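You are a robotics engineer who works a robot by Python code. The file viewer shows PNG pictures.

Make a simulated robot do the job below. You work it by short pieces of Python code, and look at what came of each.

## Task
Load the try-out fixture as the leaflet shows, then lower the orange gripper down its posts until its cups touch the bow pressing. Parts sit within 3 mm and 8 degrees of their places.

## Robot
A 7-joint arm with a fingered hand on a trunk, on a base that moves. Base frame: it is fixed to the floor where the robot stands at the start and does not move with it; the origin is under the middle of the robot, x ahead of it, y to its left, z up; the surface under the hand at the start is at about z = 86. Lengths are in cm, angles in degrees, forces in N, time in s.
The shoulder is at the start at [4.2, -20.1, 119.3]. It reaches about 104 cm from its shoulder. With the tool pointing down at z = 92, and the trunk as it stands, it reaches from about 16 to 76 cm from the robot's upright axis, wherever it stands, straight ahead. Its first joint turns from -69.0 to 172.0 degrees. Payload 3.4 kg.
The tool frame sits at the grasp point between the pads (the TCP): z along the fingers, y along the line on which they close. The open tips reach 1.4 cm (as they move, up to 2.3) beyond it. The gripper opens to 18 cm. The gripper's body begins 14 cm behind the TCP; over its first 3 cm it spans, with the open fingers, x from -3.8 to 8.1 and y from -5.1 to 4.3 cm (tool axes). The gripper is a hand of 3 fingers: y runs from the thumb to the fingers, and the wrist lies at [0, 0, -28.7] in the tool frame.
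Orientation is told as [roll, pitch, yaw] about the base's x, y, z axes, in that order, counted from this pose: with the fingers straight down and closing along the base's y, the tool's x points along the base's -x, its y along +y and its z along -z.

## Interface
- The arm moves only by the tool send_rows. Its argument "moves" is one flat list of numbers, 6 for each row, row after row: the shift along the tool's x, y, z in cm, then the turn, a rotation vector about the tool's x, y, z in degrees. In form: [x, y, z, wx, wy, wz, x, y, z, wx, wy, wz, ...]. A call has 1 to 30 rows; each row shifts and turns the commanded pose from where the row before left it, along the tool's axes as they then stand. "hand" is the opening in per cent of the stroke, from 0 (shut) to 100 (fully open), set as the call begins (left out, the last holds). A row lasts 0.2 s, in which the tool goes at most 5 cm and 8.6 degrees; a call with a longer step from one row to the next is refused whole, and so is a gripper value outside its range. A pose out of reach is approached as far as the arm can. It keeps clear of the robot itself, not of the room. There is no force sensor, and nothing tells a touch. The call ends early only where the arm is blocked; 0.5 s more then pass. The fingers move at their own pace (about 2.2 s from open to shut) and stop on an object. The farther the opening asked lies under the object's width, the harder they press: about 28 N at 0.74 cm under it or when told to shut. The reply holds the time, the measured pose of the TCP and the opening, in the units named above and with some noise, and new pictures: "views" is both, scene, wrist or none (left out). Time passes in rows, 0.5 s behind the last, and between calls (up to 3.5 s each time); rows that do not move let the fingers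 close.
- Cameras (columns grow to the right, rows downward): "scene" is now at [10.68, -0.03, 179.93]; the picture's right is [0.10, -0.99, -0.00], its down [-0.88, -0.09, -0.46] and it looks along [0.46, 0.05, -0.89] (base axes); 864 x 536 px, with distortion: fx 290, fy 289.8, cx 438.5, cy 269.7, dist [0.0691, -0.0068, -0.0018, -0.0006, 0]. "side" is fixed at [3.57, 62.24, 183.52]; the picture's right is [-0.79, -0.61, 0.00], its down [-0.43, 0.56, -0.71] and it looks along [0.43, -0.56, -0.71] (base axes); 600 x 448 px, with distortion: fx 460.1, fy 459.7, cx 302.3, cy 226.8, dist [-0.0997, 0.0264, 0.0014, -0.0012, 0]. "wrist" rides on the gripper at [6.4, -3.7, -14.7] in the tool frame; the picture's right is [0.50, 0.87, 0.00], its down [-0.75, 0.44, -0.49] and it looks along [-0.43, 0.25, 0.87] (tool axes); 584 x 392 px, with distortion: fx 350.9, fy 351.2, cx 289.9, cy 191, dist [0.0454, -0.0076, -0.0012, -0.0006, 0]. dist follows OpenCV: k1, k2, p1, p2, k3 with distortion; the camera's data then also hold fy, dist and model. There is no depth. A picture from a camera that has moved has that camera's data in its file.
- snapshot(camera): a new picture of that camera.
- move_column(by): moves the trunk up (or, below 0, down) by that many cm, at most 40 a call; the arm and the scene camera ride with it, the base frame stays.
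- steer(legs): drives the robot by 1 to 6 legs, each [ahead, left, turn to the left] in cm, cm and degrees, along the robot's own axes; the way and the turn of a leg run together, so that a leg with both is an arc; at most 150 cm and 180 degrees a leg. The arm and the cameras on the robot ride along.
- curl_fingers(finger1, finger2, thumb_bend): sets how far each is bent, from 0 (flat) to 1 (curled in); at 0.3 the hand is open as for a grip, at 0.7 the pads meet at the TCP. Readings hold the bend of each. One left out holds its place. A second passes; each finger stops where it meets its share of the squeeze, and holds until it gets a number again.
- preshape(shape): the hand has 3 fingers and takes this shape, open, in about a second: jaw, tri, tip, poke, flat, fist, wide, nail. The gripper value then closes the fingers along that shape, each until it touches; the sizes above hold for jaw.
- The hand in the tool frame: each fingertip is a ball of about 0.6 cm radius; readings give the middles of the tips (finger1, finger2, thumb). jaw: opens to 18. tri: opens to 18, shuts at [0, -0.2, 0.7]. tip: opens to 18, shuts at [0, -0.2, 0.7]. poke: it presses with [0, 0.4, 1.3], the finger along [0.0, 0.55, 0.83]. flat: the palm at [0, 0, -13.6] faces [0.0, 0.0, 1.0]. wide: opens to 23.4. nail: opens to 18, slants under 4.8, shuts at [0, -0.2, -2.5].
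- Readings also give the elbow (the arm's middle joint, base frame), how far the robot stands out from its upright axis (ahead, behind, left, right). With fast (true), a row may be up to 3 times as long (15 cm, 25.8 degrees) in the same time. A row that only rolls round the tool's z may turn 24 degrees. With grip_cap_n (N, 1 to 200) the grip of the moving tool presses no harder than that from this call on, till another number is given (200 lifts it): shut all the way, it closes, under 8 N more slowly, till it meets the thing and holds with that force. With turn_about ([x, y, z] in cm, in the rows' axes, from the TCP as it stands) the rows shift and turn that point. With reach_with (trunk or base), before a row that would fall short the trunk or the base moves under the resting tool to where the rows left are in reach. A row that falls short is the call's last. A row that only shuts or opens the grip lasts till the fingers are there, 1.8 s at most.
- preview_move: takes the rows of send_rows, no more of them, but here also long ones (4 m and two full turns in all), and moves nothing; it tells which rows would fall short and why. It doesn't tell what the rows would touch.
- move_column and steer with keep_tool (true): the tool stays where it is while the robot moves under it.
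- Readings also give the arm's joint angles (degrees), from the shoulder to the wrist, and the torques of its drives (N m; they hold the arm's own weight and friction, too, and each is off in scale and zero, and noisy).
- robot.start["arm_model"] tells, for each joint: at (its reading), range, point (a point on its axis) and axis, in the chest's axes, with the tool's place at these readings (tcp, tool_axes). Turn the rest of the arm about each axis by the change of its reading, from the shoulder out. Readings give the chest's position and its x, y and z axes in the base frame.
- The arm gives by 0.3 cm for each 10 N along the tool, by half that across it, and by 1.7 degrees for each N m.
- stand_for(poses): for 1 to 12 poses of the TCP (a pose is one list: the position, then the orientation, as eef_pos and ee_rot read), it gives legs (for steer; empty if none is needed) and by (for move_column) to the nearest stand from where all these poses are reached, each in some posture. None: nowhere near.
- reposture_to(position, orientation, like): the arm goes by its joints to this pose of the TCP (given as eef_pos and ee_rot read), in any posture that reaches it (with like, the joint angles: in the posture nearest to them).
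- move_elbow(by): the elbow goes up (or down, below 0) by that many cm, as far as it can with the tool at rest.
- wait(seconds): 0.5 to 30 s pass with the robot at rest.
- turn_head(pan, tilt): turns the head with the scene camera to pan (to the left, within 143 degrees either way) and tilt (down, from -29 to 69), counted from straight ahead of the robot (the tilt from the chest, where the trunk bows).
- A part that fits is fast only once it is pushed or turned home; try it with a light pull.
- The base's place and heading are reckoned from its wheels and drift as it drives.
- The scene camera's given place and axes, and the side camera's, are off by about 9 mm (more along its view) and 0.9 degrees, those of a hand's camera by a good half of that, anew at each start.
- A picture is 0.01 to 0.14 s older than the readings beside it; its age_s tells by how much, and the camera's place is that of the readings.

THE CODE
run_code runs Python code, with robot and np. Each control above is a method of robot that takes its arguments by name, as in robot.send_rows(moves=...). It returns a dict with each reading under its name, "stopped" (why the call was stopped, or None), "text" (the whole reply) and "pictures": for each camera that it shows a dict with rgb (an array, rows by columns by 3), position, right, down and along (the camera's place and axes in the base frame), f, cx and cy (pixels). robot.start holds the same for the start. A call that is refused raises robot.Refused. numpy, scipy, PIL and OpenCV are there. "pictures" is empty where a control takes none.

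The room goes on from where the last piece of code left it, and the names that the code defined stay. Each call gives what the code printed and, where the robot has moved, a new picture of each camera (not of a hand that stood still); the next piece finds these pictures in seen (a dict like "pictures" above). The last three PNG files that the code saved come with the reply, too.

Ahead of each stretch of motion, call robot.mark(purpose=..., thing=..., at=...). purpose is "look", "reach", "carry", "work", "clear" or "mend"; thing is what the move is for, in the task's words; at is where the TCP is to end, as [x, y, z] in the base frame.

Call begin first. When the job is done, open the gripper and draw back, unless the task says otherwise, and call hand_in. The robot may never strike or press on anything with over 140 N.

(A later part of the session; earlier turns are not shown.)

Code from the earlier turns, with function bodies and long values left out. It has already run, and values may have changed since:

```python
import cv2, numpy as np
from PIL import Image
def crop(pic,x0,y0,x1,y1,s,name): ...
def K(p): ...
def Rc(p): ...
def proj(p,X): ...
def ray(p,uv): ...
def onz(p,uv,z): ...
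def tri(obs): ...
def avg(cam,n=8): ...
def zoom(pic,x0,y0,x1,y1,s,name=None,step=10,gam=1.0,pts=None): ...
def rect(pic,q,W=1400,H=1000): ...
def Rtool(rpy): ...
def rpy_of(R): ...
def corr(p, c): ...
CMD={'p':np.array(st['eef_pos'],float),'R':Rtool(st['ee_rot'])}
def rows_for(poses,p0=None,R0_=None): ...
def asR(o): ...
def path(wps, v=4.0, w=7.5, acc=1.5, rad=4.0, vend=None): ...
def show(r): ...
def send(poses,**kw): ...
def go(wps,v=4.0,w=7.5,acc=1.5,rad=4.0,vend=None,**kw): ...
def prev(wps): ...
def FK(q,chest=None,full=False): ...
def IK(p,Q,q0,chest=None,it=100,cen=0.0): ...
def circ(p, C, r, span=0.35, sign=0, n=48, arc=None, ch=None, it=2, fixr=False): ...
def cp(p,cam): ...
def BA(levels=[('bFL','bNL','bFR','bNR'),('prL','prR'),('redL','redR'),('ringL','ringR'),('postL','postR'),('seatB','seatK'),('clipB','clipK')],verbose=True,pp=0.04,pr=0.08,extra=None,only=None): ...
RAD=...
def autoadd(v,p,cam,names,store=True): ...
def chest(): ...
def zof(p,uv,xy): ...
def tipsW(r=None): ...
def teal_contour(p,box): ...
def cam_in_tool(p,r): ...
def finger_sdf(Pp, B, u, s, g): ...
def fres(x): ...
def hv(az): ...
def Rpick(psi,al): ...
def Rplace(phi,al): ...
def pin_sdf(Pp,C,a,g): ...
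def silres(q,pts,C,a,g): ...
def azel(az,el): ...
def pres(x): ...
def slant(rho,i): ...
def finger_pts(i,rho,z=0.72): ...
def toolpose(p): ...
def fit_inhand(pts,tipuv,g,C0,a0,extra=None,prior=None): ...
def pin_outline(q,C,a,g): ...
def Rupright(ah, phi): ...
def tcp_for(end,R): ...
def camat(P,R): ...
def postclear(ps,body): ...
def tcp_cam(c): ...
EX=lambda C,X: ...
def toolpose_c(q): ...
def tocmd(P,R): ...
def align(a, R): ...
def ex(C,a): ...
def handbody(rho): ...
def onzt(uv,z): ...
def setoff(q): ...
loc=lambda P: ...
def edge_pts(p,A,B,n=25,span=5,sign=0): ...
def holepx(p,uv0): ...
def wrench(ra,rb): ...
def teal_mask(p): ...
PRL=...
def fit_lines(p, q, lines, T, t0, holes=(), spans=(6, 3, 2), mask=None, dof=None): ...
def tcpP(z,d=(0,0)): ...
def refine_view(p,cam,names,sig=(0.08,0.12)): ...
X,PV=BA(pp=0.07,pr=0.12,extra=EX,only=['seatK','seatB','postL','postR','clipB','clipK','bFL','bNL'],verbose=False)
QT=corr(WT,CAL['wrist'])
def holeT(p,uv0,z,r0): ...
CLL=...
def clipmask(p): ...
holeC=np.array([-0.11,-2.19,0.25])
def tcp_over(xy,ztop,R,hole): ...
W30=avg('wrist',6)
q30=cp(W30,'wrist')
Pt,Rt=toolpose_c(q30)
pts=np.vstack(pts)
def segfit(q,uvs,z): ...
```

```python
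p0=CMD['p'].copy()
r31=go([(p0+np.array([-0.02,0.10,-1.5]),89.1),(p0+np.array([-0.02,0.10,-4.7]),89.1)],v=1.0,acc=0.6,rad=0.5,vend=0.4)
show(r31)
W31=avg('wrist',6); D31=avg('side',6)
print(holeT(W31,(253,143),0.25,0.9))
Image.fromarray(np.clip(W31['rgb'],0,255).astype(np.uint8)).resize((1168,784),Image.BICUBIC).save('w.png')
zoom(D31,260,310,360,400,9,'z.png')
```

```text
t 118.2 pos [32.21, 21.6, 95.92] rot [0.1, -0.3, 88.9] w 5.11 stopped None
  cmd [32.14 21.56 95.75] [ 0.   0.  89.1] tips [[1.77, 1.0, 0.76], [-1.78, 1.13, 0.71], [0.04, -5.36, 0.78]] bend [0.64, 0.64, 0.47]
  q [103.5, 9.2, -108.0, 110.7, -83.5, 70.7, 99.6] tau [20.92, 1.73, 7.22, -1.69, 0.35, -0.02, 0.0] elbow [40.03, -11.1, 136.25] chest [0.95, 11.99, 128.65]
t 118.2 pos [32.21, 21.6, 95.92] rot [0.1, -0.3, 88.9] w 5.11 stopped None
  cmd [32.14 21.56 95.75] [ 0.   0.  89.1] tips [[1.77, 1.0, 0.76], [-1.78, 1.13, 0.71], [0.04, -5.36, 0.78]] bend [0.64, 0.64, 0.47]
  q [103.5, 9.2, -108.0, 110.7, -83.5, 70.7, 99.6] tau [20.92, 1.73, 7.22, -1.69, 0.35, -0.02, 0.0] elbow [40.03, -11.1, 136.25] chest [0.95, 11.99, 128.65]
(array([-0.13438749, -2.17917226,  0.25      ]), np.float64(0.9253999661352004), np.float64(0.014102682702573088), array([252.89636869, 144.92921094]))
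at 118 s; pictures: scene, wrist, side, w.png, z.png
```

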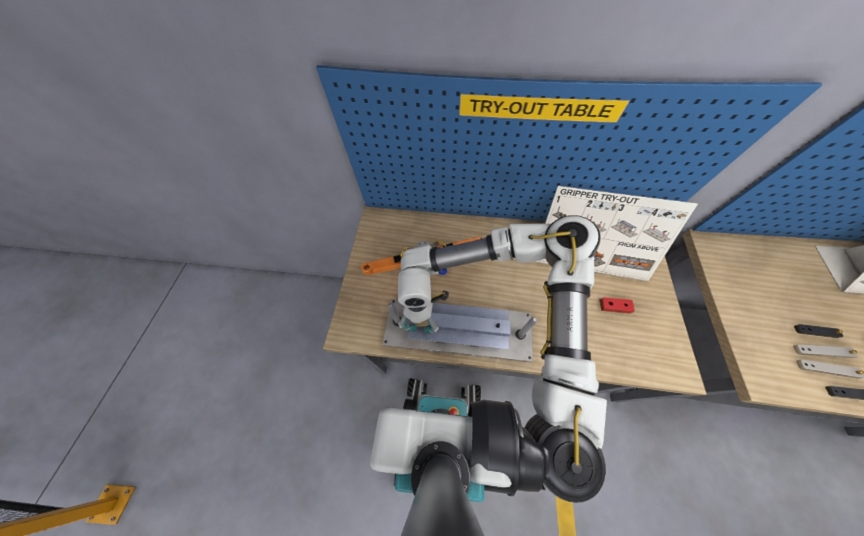

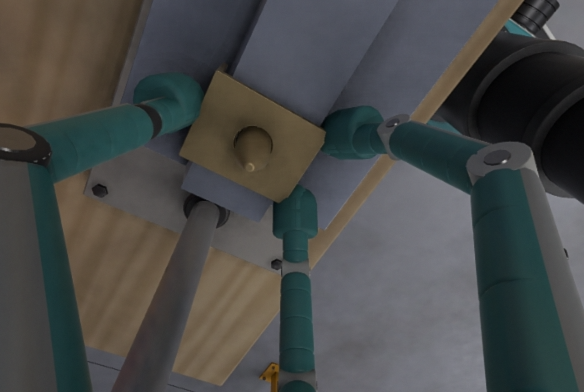

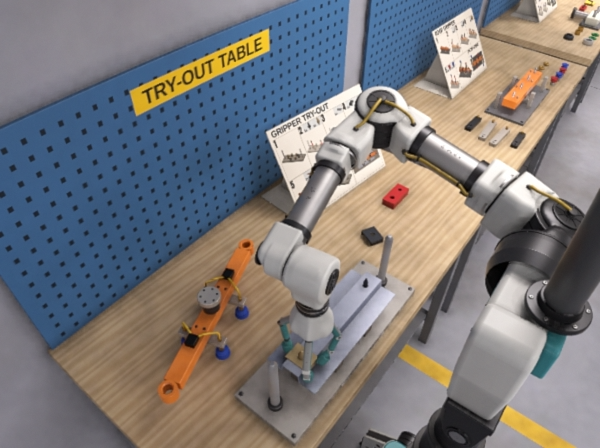

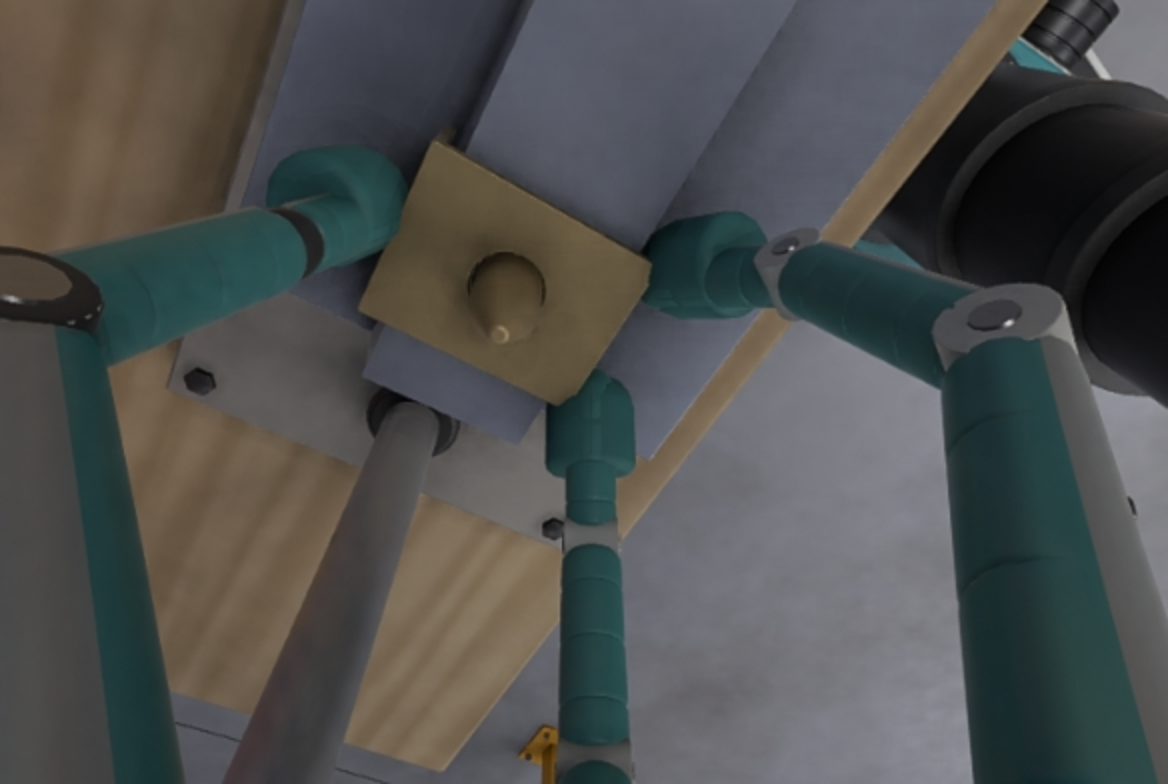

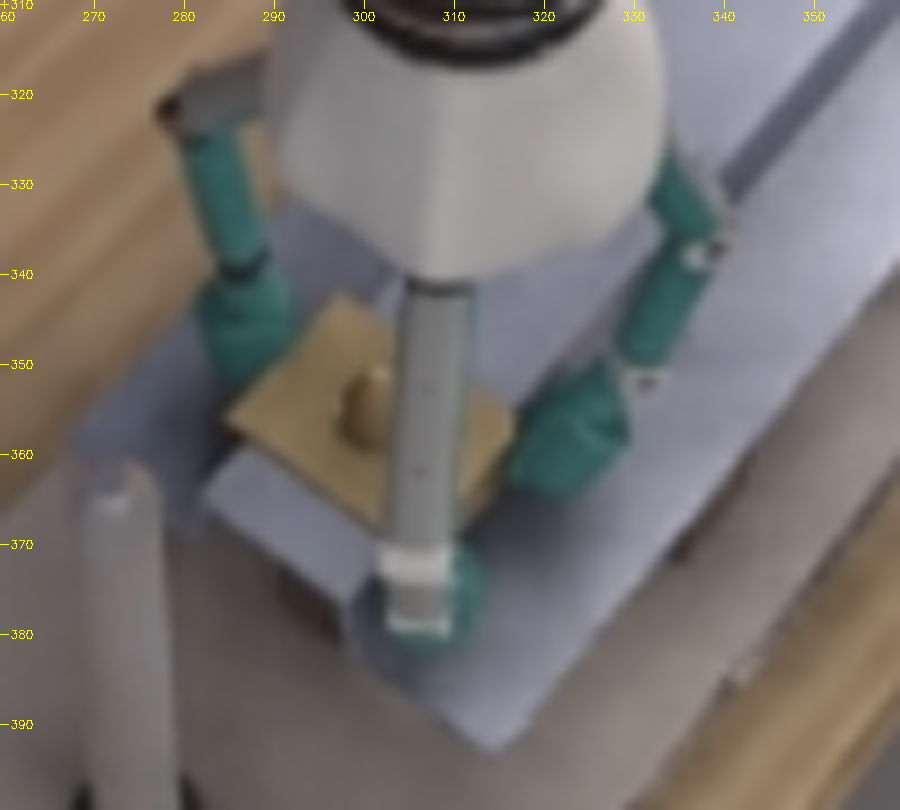

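```python
p0=CMD['p'].copy()
cK=np.array([45.33,-26.90,87.77])
RgK=asR(63.6)
PgK=cK-RgK@np.array([0,1.06-3.63,0]); PgK[2]=88.03
print(PgK)
wps=[(p0+np.array([-0.5,0,0.4]),89.1),(p0+np.array([-0.5,0,5.0]),89.1),(np.array([41,6,103]),80),(np.array([46,-15,101]),68),(PgK+np.array([0,0,4.5]),63.6)]
ps=path(wps,v=4.0,rad=2.5)
print(len(ps),postclear(ps,handbody(2.0)),postclear(ps,handbody(6.0)))
print(prev(wps)['text'])
robot.mark(purpose='clear',thing='brass saddle',at=list(np.round(p0+np.array([-0.5,0,5.0]),1)))
r=robot.curl_fingers(finger1=0.64,finger2=0.64,thumb_bend=0.43)
show(r)
Wq=avg('wrist',4)
Image.fromarray(np.clip(Wq['rgb'],0,255).astype(np.uint8)).resize((1168,784),Image.BICUBIC).save('w.png')
```

```text
[ 43.02802078 -25.75728759  88.03      ]
18 6.360112350087777 4.070736324627221
every row is in reach
fingertips at the last pose, as now bent (base frame): [[41.5, -26.8, 91.8], [43.0, -23.8, 91.9], [48.0, -28.2, 91.8]]
every row is in reach
fingertips at the last pose, as now bent (base frame): [[41.5, -26.8, 91.8], [43.0, -23.8, 91.9], [48.0, -28.2, 91.8]]
t 119.6 pos [32.24, 21.6, 95.77] rot [0.1, -0.3, 88.9] w 6.0 stopped None
  cmd [32.14 21.56 95.75] [ 0.   0.  89.1] tips [[1.77, 1.0, 0.76], [-1.78, 1.13, 0.71], [0.02, -6.28, 0.89]] bend [0.64, 0.64, 0.42]
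  q [103.5, 9.2, -108.1, 110.8, -83.6, 70.7, 99.6] tau [22.19, 3.16, 8.14, -2.74, 0.07, 0.25, -0.08] elbow [40.03, -11.1, 136.25] chest [0.92, 11.99, 128.65]
at 120 s; pictures: scene, wrist, side, w.png
```

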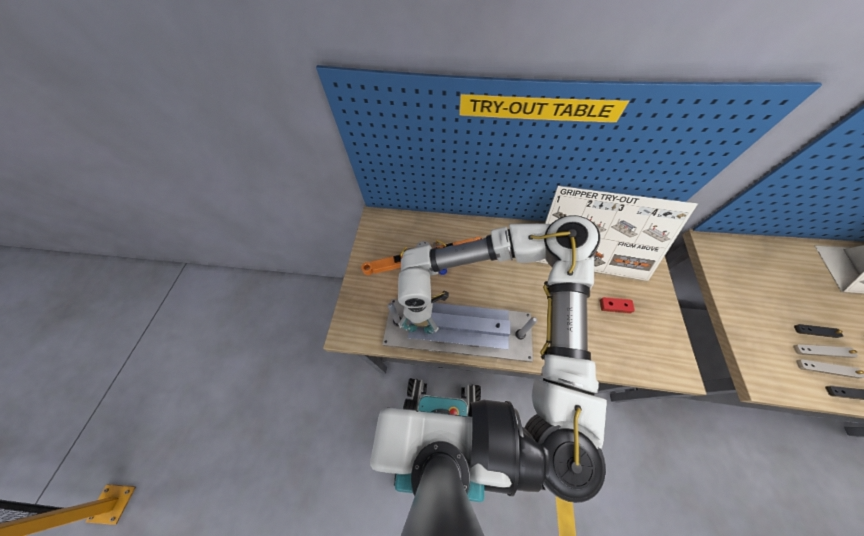

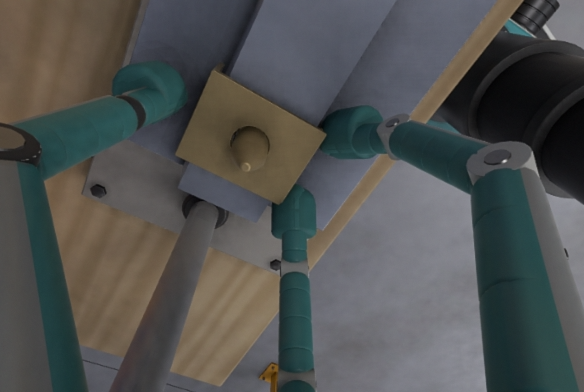

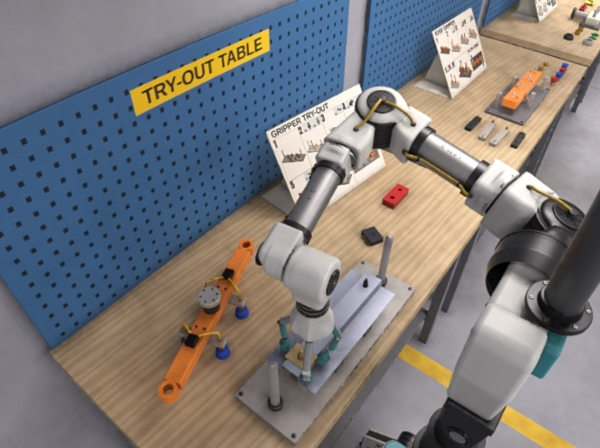

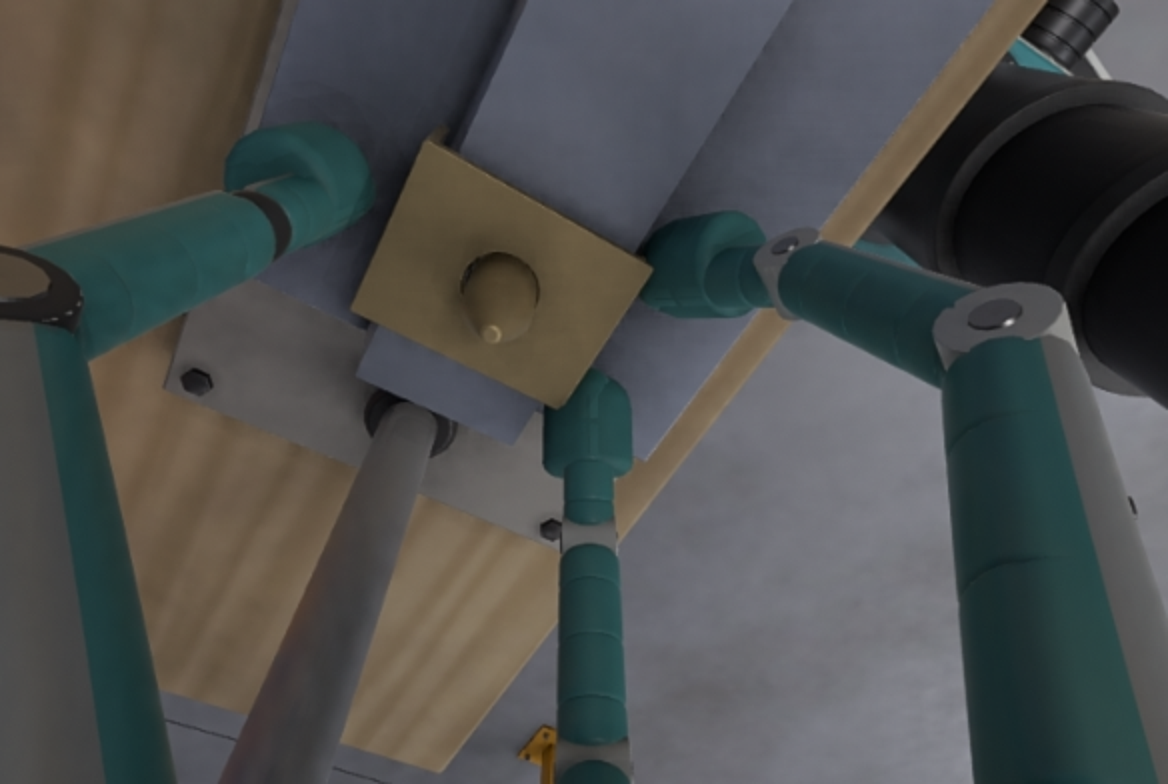

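```python
robot.mark(purpose='reach',thing='black saddle',at=list(np.round(PgK,1)))
r32=go(wps,v=4.0,rad=2.5)
show(r32)
W32=avg('wrist',6); D32=avg('side',6); S32=avg('scene',6)
q32=cp(W32,'wrist'); setoff(q32)
print(circ(q32,cK,0.7,span=0.4)[:3])
Image.fromarray(np.clip(W32['rgb'],0,255).astype(np.uint8)).resize((1168,784),Image.BICUBIC).save('w.png')
zoom(D32,260,310,360,400,9,'z.png')
print(CLL)
```

```text
t 124.2 pos [43.12, -25.75, 92.43] rot [0.0, -0.1, 63.9] w 6.38 stopped None
  cmd [ 43.03 -25.76  92.53] [ 0.   0.  63.6] tips [[1.77, 1.0, 0.76], [-1.78, 1.13, 0.71], [0.04, -6.68, 0.74]] bend [0.64, 0.64, 0.42]
  q [102.4, 76.5, -114.7, 106.0, -91.5, 76.4, 55.3] tau [14.7, -2.78, 8.62, -0.91, 0.59, 0.04, -0.06] elbow [14.48, -44.59, 130.0] chest [0.87, 11.43, 129.07]
t 124.2 pos [43.12, -25.75, 92.43] rot [0.0, -0.1, 63.9] w 6.38 stopped None
  cmd [ 43.03 -25.76  92.53] [ 0.   0.  63.6] tips [[1.77, 1.0, 0.76], [-1.78, 1.13, 0.71], [0.04, -6.68, 0.74]] bend [0.64, 0.64, 0.42]
  q [102.4, 76.5, -114.7, 106.0, -91.5, 76.4, 55.3] tau [14.7, -2.78, 8.62, -0.91, 0.59, 0.04, -0.06] elbow [14.48, -44.59, 130.0] chest [0.87, 11.43, 129.07]
meas [ 43.16 -25.84  92.47] [-2.000e-02  3.000e-02  6.378e+01] off [-0.13  0.08  0.06]
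(array([ 45.36370568, -27.03224309,  87.77      ]), np.float64(0.659584039405816), np.float64(0.01565806836253547))
[((2.77, -1.9, 0), (2.77, 1.9, 0)), ((-2.77, -1.9, 0), (-2.77, 1.9, 0)), ((-2.5, 2.17, 0), (2.5, 2.17, 0)), ((-2.5, -2.17, 0), (2.5, -2.17, 0))]
at 124 s; pictures: scene, wrist, side, w.png, z.png
```

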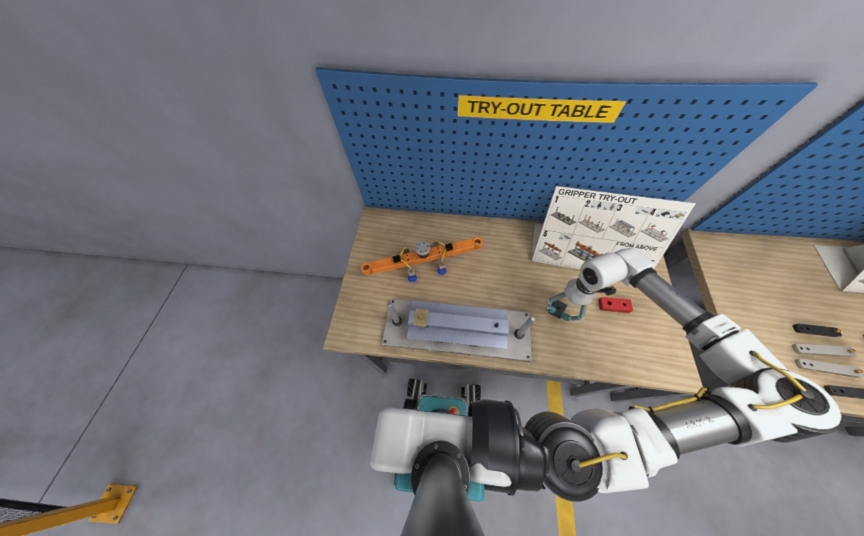

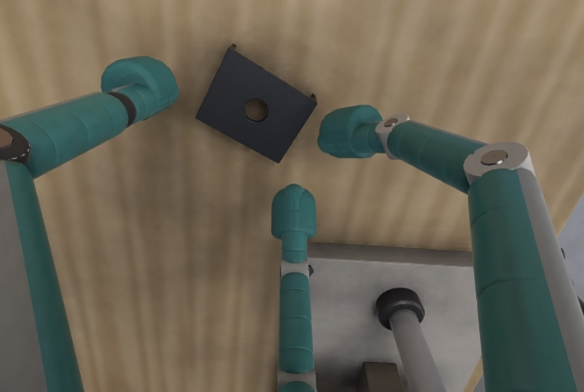

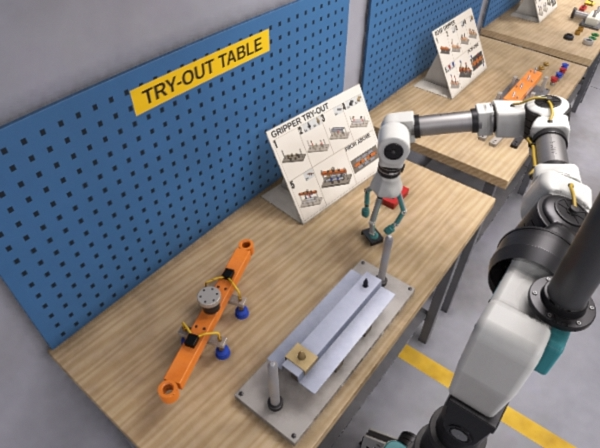

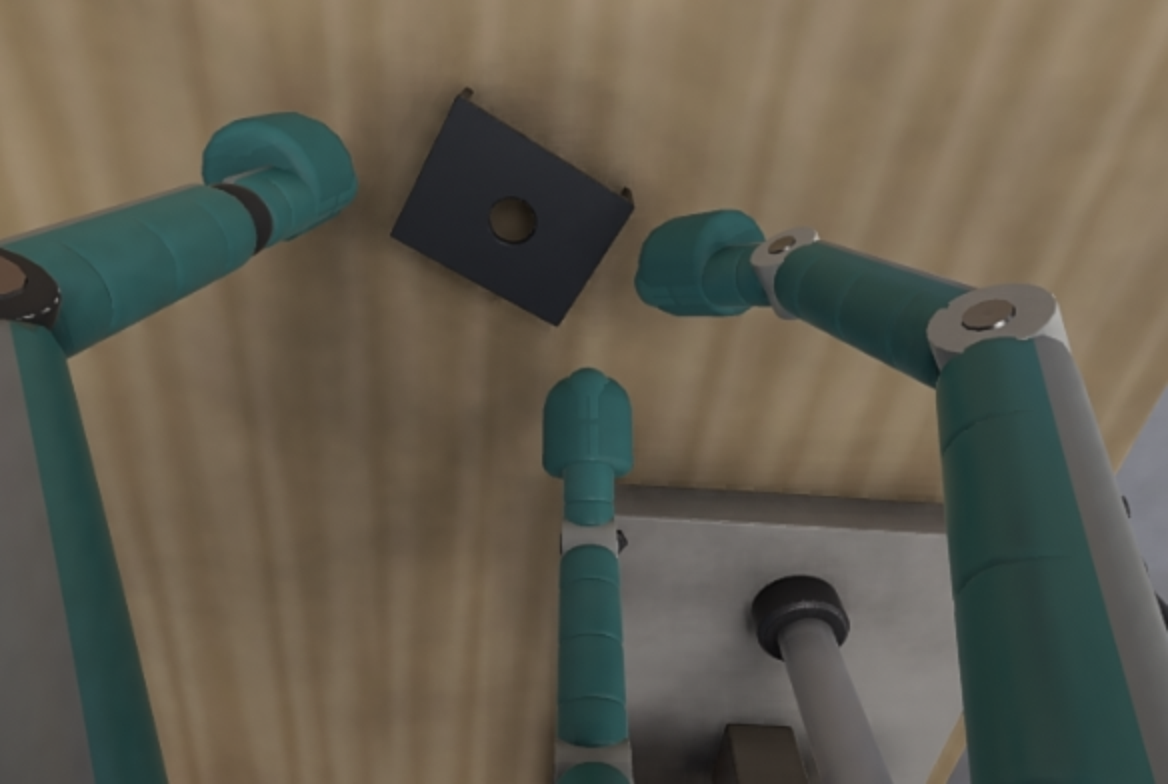

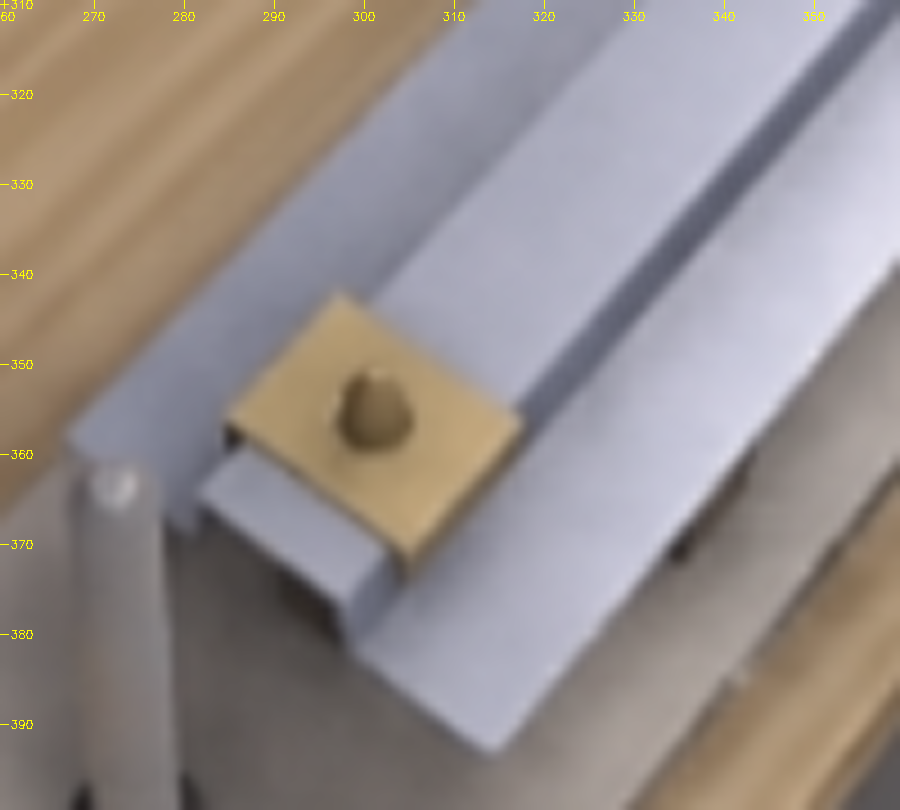

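```python
cs=np.array([onz(q32,u,87.77) for u in [(228.6,48.3),(316.8,103.3),(278.8,162.8),(195.3,117.3)]]).reshape(4,3)
print(cs,cs.mean(0))
for i in range(4):
    d=cs[(i+1)%4]-cs[i]; print(np.linalg.norm(d),np.degrees(np.arctan2(d[1],d[0])))
Pt,Rt=toolpose_c(q32)
print(Rt.T@(cs.mean(0)-Pt))
```

```text
[[ 46.85972998 -30.14151595  87.77      ]
 [ 41.9579886  -27.59209169  87.77      ]
 [ 43.92049159 -23.76048457  87.77      ]
 [ 48.85545329 -26.31682339  87.77      ]] [ 45.39841586 -26.9527289   87.77      ]
5.525091185339994 152.52079567696003
4.304954256827863 62.87902211265711
5.557761706952848 -27.384419047560883
4.3140682297149135 -117.55553806863263
[ 0.00559613 -2.49707165  4.69677711]
at 124 s; pictures: none, as the robot has not moved
```

```python
cK=np.array([45.39,-26.98,87.77])
RgK=asR(62.2)
PgK=cK-RgK@np.array([-0.05,-2.57,0]); PgK[2]=88.03
Pc,Rc2=tocmd(PgK,RgK)
print(Pc,rpy_of(Rc2))
robot.mark(purpose='reach',thing='black saddle',at=list(np.round(PgK,1)))
r=go([(Pc+np.array([0,0,2.0]),Rc2),(Pc,Rc2)],v=1.6,acc=0.8,rad=0.5,vend=0.5,grip_cap_n=10)
show(r)
Wq=avg('wrist',3)
Image.fromarray(np.clip(Wq['rgb'],0,255).astype(np.uint8)).resize((1168,784),Image.BICUBIC).save('w0.png')
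r=robot.curl_fingers(thumb_bend=0.6)
show(r)
Wq2=avg('wrist',3)
Image.fromarray(np.clip(Wq2['rgb'],0,255).astype(np.uint8)).resize((1168,784),Image.BICUBIC).save('w.png')
```

```text
[ 42.96111304 -25.74105545  88.09409603] [ 2.06464655e-02 -2.45906566e-02  6.20208930e+01]
t 125.9 pos [43.13, -25.71, 88.2] rot [0.2, 0.0, 62.3] w 6.38 stopped None
  cmd [ 42.96 -25.74  88.09] [ 0. -0. 62.] tips [[1.77, 1.0, 0.76], [-1.78, 1.13, 0.71], [0.04, -6.68, 0.74]] bend [0.64, 0.64, 0.42]
  q [100.4, 74.7, -119.1, 104.1, -92.7, 70.2, 57.0] tau [14.24, -1.44, 8.18, -0.44, 0.46, -0.04, -0.06] elbow [15.32, -44.35, 129.4] chest [0.83, 11.45, 128.89]
t 125.9 pos [43.13, -25.71, 88.2] rot [0.2, 0.0, 62.3] w 6.38 stopped None
  cmd [ 42.96 -25.74  88.09] [ 0. -0. 62.] tips [[1.77, 1.0, 0.76], [-1.78, 1.13, 0.71], [0.04, -6.68, 0.74]] bend [0.64, 0.64, 0.42]
  q [100.4, 74.7, -119.1, 104.1, -92.7, 70.2, 57.0] tau [14.24, -1.44, 8.18, -0.44, 0.46, -0.04, -0.06] elbow [15.32, -44.35, 129.4] chest [0.83, 11.45, 128.89]
t 127.3 pos [43.11, -25.72, 88.18] rot [0.2, -0.1, 62.3] w 5.18 stopped None
  cmd [ 42.96 -25.74  88.09] [ 0. -0. 62.] tips [[1.79, 0.88, 0.69], [-1.67, 1.01, 0.8], [-0.02, -5.45, 0.93]] bend [0.64, 0.64, 0.45]
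  q [100.4, 74.8, -119.1, 104.1, -92.7, 70.2, 57.0] tau [14.5, -1.63, 8.12, -0.36, 0.39, -0.04, 0.01] elbow [15.18, -43.99, 129.43] chest [0.83, 11.45, 128.89]
at 127 s; pictures: scene, wrist, side, w0.png, w.png
```

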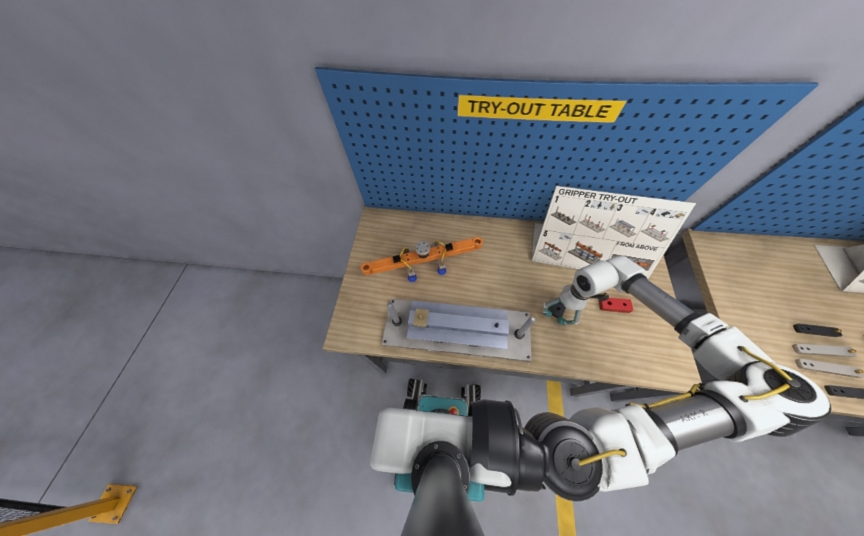

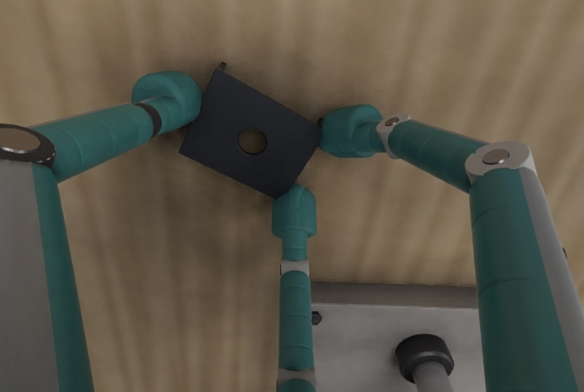

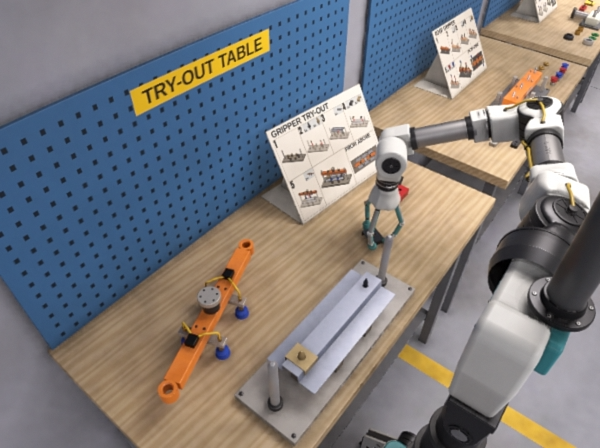

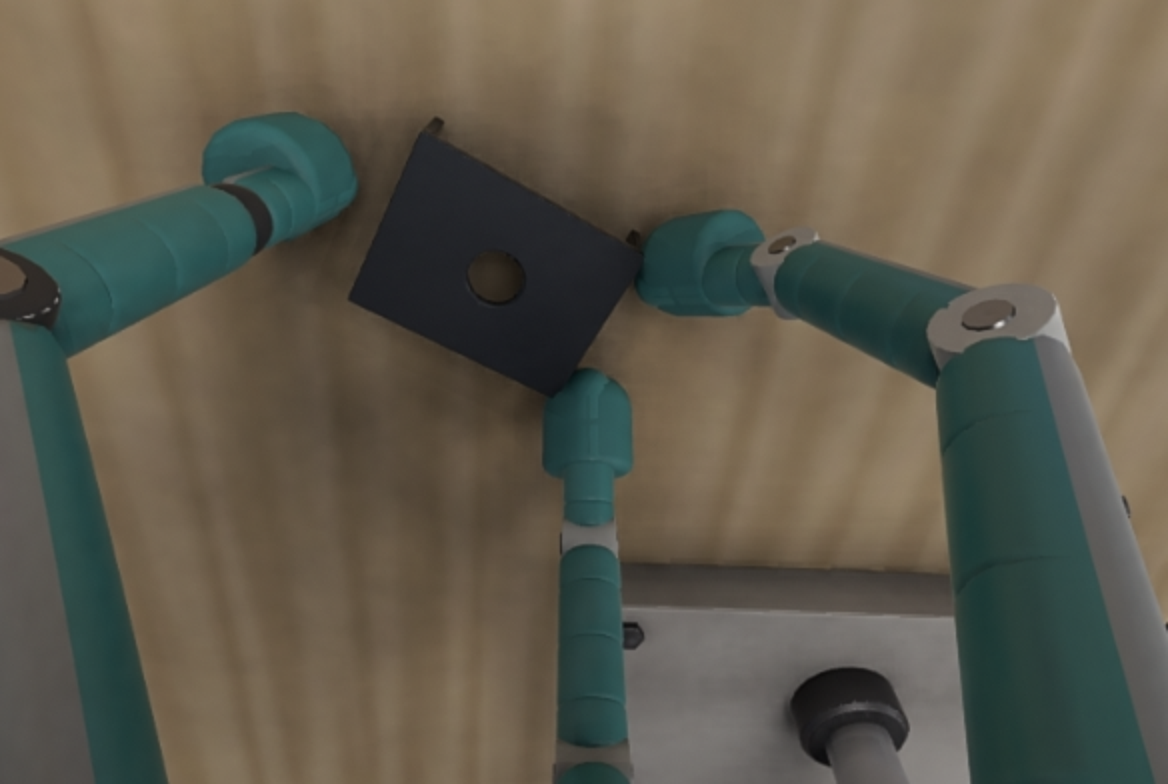

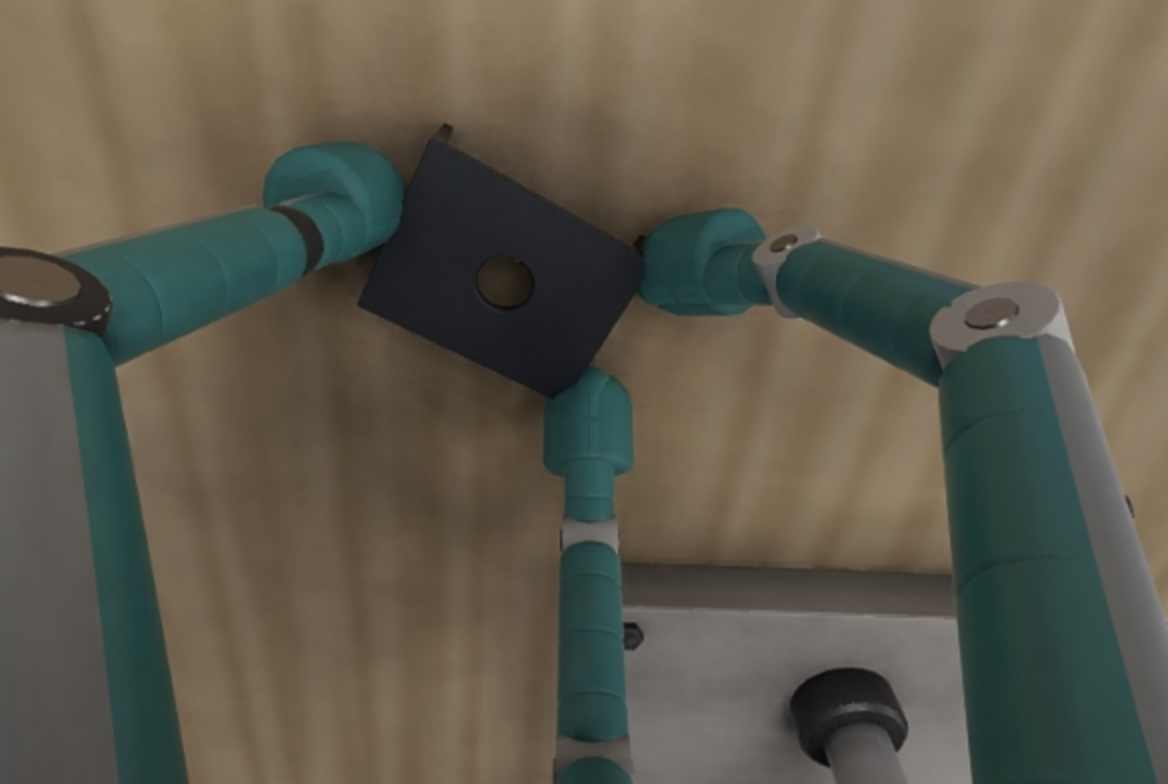

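```python
hK=holeT(Wq2,(252.5,141),0.42,0.69); print(hK)
qT=dict(Wq2); qT.update(QT)
cs=np.array([onz(qT,u,0.42) for u in [(216.3,68.3),(322,127.5),(276.5,199),(179.3,151.5)]]).reshape(4,3)
print(cs.mean(0))
for i in range(4):
    d=cs[(i+1)%4]-cs[i]; print(np.linalg.norm(d),np.degrees(np.arctan2(d[1],d[0])))
holeK=np.array([hK[0][0],hK[0][1],0.42])
seatK=np.array([34.12,-3.45,0])
Rpl=asR(89.2)
Pab=tcp_over(seatK,100.2,Rpl,holeK); print(Pab)
p0=CMD['p'].copy()
wps=[(p0+np.array([0,0,4]),62.0),(np.array([45.5,-19,99]),70),(np.array([43,-3,102.5]),84),(Pab+np.array([1.5,0,1.2]),89.2),(Pab+np.array([-0.1,0.05,0]),89.2)]
ps=path(wps,v=3.5,rad=3.5)
print(len(ps),postclear(ps,handbody(2.0)),postclear(ps,handbody(5.4)))
fin=[(Pab-np.array([0,0,k]),Rpl) for k in np.arange(0,5,0.5)]
print(postclear(fin,handbody(2.0)))
print(prev(wps)['text'])
```

```text
(array([-0.04982652, -2.25761969,  0.42      ]), np.float64(0.6765672544706002), np.float64(0.011893141854701417), array([252.53349618, 141.29718265]))
[-0.06464236 -2.40506393  0.42      ]
5.2507701141661425 89.47502983178647
4.398954497644192 179.49976965469028
5.265380038673448 -89.9349073255648
4.34475963678831 -0.31093752782189055
[ 31.86190469  -3.46830037 100.62      ]
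14 5.2340231177474905 2.7879873368347794
4.853160149827552
every row is in reach
fingertips at the last pose, as now bent (base frame): [[30.9, -5.2, 100.0], [30.9, -1.7, 99.9], [37.4, -3.5, 99.8]]
every row is in reach
fingertips at the last pose, as now bent (base frame): [[30.9, -5.2, 100.0], [30.9, -1.7, 99.9], [37.4, -3.5, 99.8]]
at 127 s; pictures: scene, wrist, side
```

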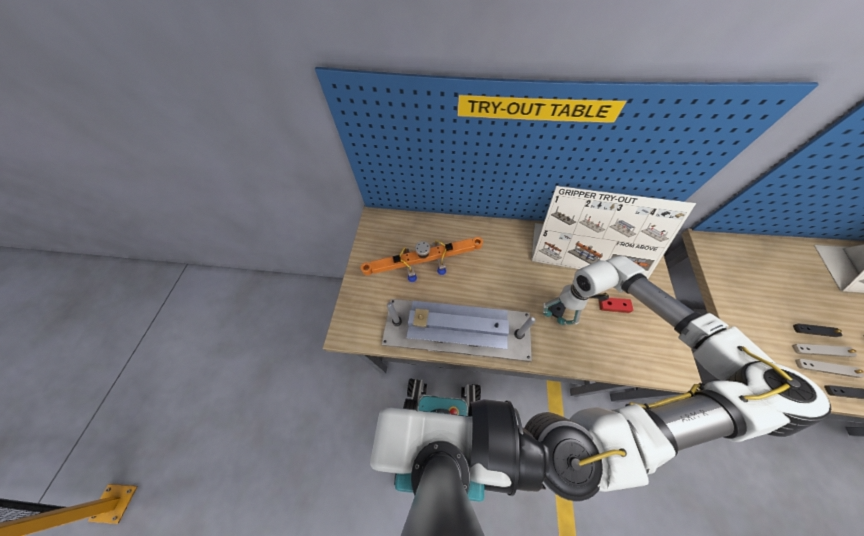

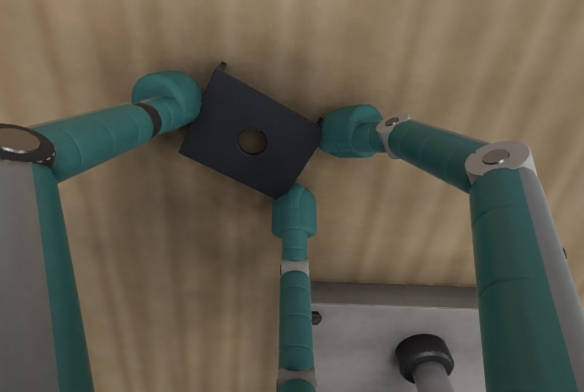

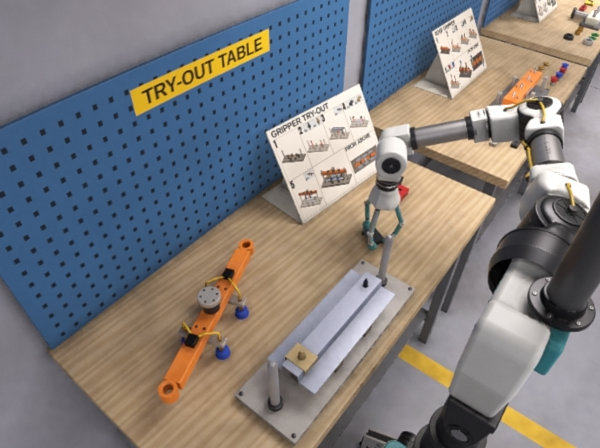

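```python
robot.mark(purpose='carry',thing='black saddle',at=[31.86,-3.47,96.0])
r33=go(wps,v=3.3,rad=3.5,acc=1.0)
show(r33)
W33=avg('wrist',6); D33=avg('side',6)
q33=cp(W33,'wrist'); setoff(q33)
hK=holeT(W33,(252.5,141),0.42,0.69); print(hK)
Pt,Rt=toolpose_c(q33); print('hole world',Pt+Rt@hK[0])
pts=np.vstack([proj(q33,np.array([34.12,-3.45,97.97]))])
zoom(W33,225,110,285,170,14,'z.png',step=5,gam=0.5,pts=pts)
Image.fromarray(np.clip(W33['rgb'],0,255).astype(np.uint8)).resize((1168,784),Image.BICUBIC).save('w.png')
```

```text
t 131.0 pos [31.86, -3.39, 100.67] rot [0.0, -0.1, 89.2] w 5.17 stopped None
  cmd [ 31.76  -3.42 100.62] [ 0.   0.  89.2] tips [[1.66, 0.95, 0.72], [-1.74, 0.89, 0.77], [-0.02, -5.45, 0.93]] bend [0.64, 0.64, 0.44]
  q [111.0, 54.5, -111.3, 132.7, -84.7, 78.9, 76.4] tau [16.06, -1.61, 6.75, -1.6, 0.59, -0.04, -0.09] elbow [26.34, -37.4, 136.16] chest [0.95, 11.64, 128.67]
t 131.0 pos [31.86, -3.39, 100.67] rot [0.0, -0.1, 89.2] w 5.17 stopped None
  cmd [ 31.76  -3.42 100.62] [ 0.   0.  89.2] tips [[1.66, 0.95, 0.72], [-1.74, 0.89, 0.77], [-0.02, -5.45, 0.93]] bend [0.64, 0.64, 0.44]
  q [111.0, 54.5, -111.3, 132.7, -84.7, 78.9, 76.4] tau [16.06, -1.61, 6.75, -1.6, 0.59, -0.04, -0.09] elbow [26.34, -37.4, 136.16] chest [0.95, 11.64, 128.67]
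meas [ 31.93  -3.48 100.73] [ 3.000e-02 -7.000e-02  8.914e+01] off [-0.17  0.06 -0.11]
(array([-0.06622457, -2.34408579,  0.42      ]), np.float64(0.6190920150845608), np.float64(0.008545434989298717), array([250.72462492, 140.71334391]))
hole world [ 34.27357326  -3.44502608 100.30886367]
at 131 s; pictures: scene, wrist, side, z.png, w.png
```

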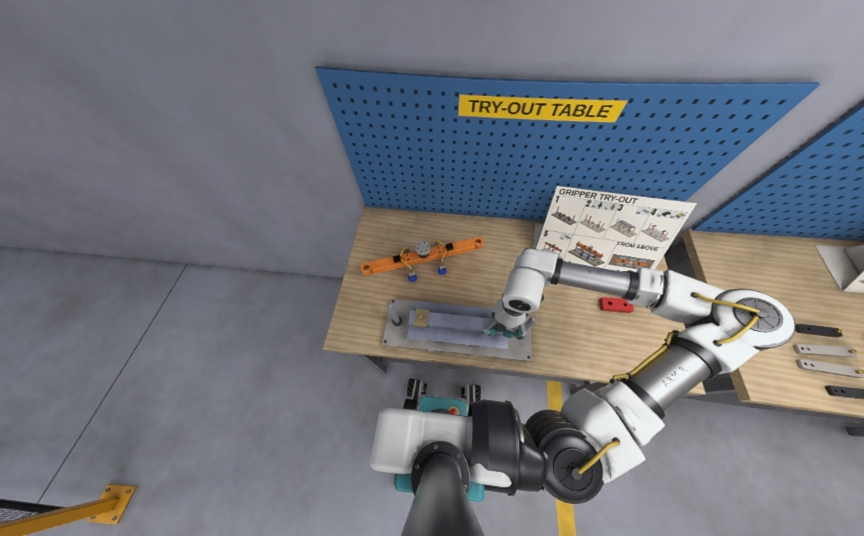

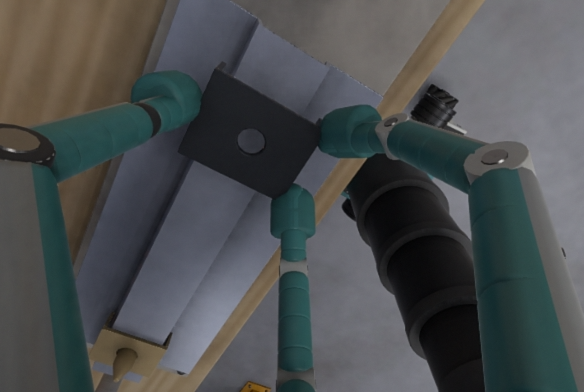

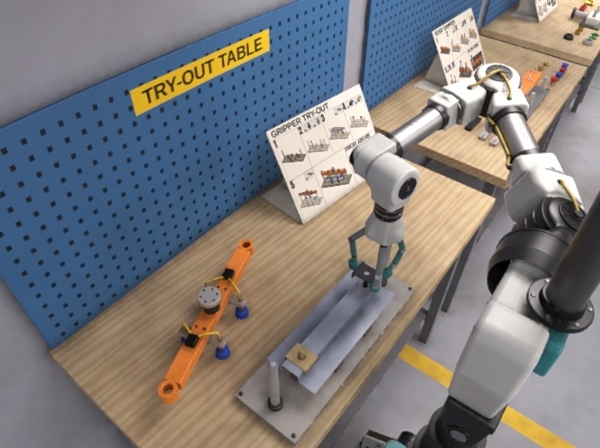

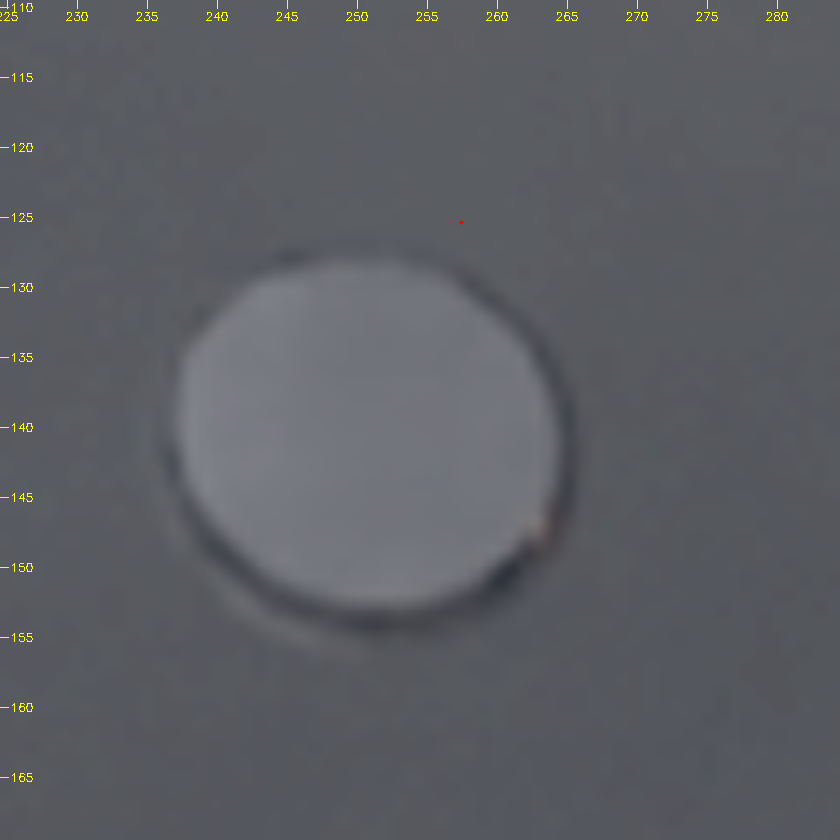

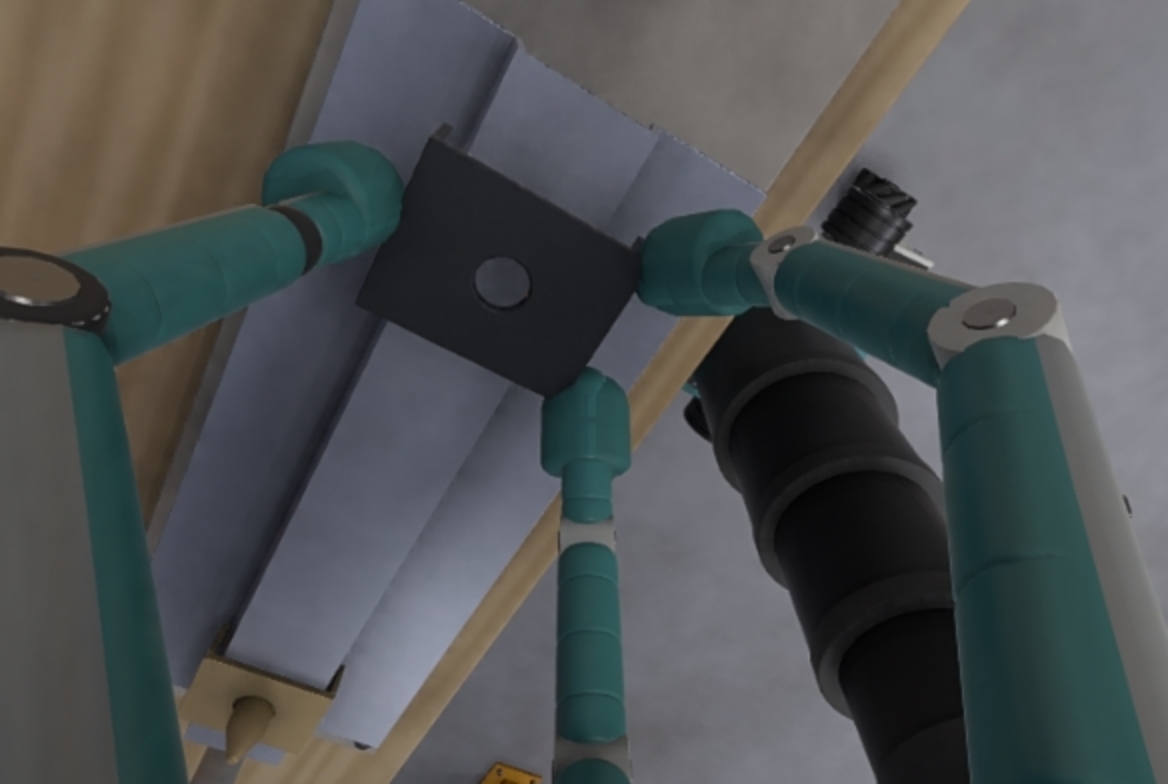

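```python
print(PRL)
print(segfit(q33,[(258.5,21),(235,75)],95.39))
print(segfit(q33,[(193,162),(113,326)],95.39))
print(segfit(q33,[(330,68),(303,112)],95.39))
print(segfit(q33,[(256,192),(167,341)],95.39))
print(segfit(q33,[(260,22),(329,67)],95.39))
print('brass pin tip',onz(q33,(115.5,380),97.97))
q31=cp(W31,'wrist')
print('left end',segfit(q31,[(182.5,188),(259,221)],95.39), onz(q31,(250,167),97.97))
zoom(W33,200,0,360,130,6,'z.png',step=10,gam=0.8)
```

```text
[((2.2, -8, 0), (2.2, 16, 0)), ((2.48, -6, -2.15), (2.48, 15, -2.15)), ((6.56, -6, -2.15), (6.56, 15, -2.15)), ((-6.56, -8, -2.15), (-6.56, 16, -2.15)), ((-2, 16.54, 0), (2, 16.54, 0)), ((-6.2, 16.54, -2.15), (-4, 16.54, -2.15))]
(array([[36.33252933, -7.60450779, 95.39      ],
       [36.28261492, -4.55303734, 95.39      ]]), np.float64(90.93713188232431))
(array([[36.38111248,  1.62062811, 95.39      ],
       [36.57213359, 19.08681002, 95.39      ]]), np.float64(89.37340243120181))
(array([[31.83550967, -7.46041445, 95.39      ],
       [31.89949279, -4.59449172, 95.39      ]]), np.float64(88.72105629473047))
(array([[31.9054897 ,  1.6540332 , 95.39      ],
       [31.97994785, 18.82105101, 95.39      ]]), np.float64(89.75149377874652))
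(array([[36.24406416, -7.60140158, 95.39      ],
       [31.91239999, -7.47800655, 95.39      ]]), np.float64(178.36827080263507))
brass pin tip [[34.47802431 21.70283679 97.97      ]]
left end (array([[36.52025917, 25.60581019, 95.39      ],
       [32.22585846, 25.57963754, 95.39      ]]), np.float64(-179.65080955312283)) [[34.3754241  21.64013562 97.97      ]]
at 131 s; pictures: z.png
```

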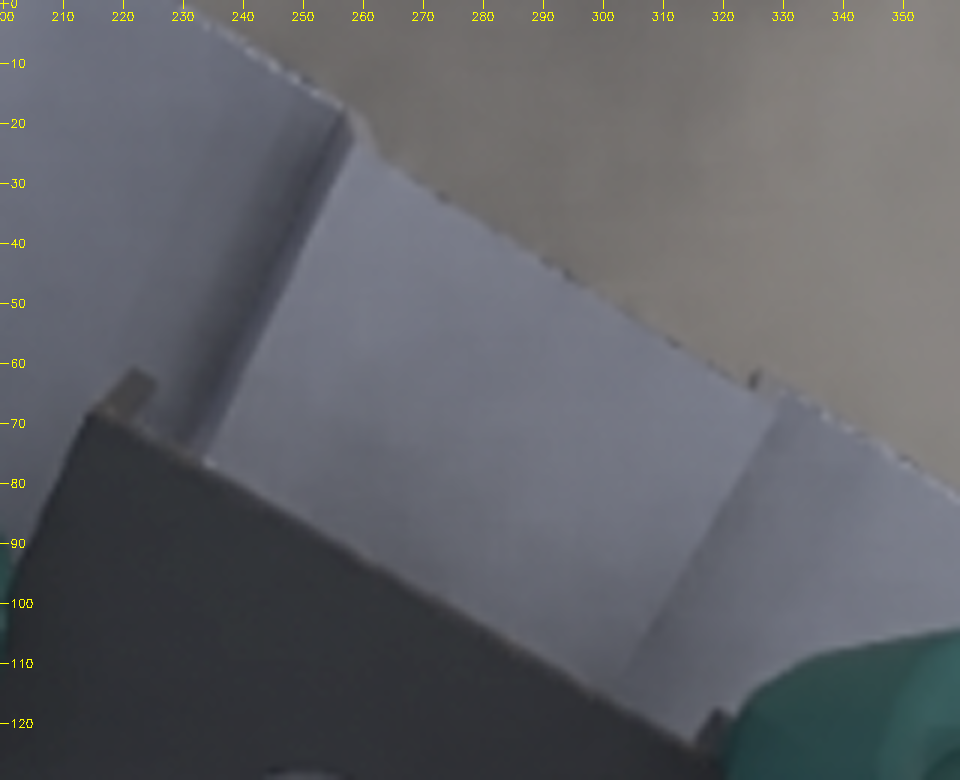

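```python
p0=CMD['p'].copy()
r34=go([(p0+np.array([-0.13,-0.03,-1.3]),89.3),(p0+np.array([-0.13,-0.03,-4.72]),89.3)],v=0.9,acc=0.6,rad=0.5,vend=0.4)
show(r34)
W34=avg('wrist',6); D34=avg('side',6)
Image.fromarray(np.clip(255*(W34['rgb']/255)**0.7,0,255).astype(np.uint8)).resize((1168,784),Image.BICUBIC).save('w.png')
zoom(D34,325,245,415,325,10,'z.png')
```

```text
t 132.8 pos [31.78, -3.39, 96.11] rot [0.0, -0.1, 89.2] w 5.17 stopped None
  cmd [31.63 -3.45 95.9 ] [ 0.   0.  89.3] tips [[1.66, 0.95, 0.72], [-1.74, 0.89, 0.77], [-0.02, -5.45, 0.93]] bend [0.64, 0.64, 0.44]
  q [107.1, 53.4, -114.9, 132.6, -91.1, 75.0, 78.1] tau [15.36, -0.96, 5.77, -0.51, 0.46, -0.02, 0.0] elbow [27.11, -36.83, 134.32] chest [0.95, 11.58, 128.49]
t 132.8 pos [31.78, -3.39, 96.11] rot [0.0, -0.1, 89.2] w 5.17 stopped None
  cmd [31.63 -3.45 95.9 ] [ 0.   0.  89.3] tips [[1.66, 0.95, 0.72], [-1.74, 0.89, 0.77], [-0.02, -5.45, 0.93]] bend [0.64, 0.64, 0.44]
  q [107.1, 53.4, -114.9, 132.6, -91.1, 75.0, 78.1] tau [15.36, -0.96, 5.77, -0.51, 0.46, -0.02, 0.0] elbow [27.11, -36.83, 134.32] chest [0.95, 11.58, 128.49]
at 133 s; pictures: scene, wrist, side, w.png, z.png
```

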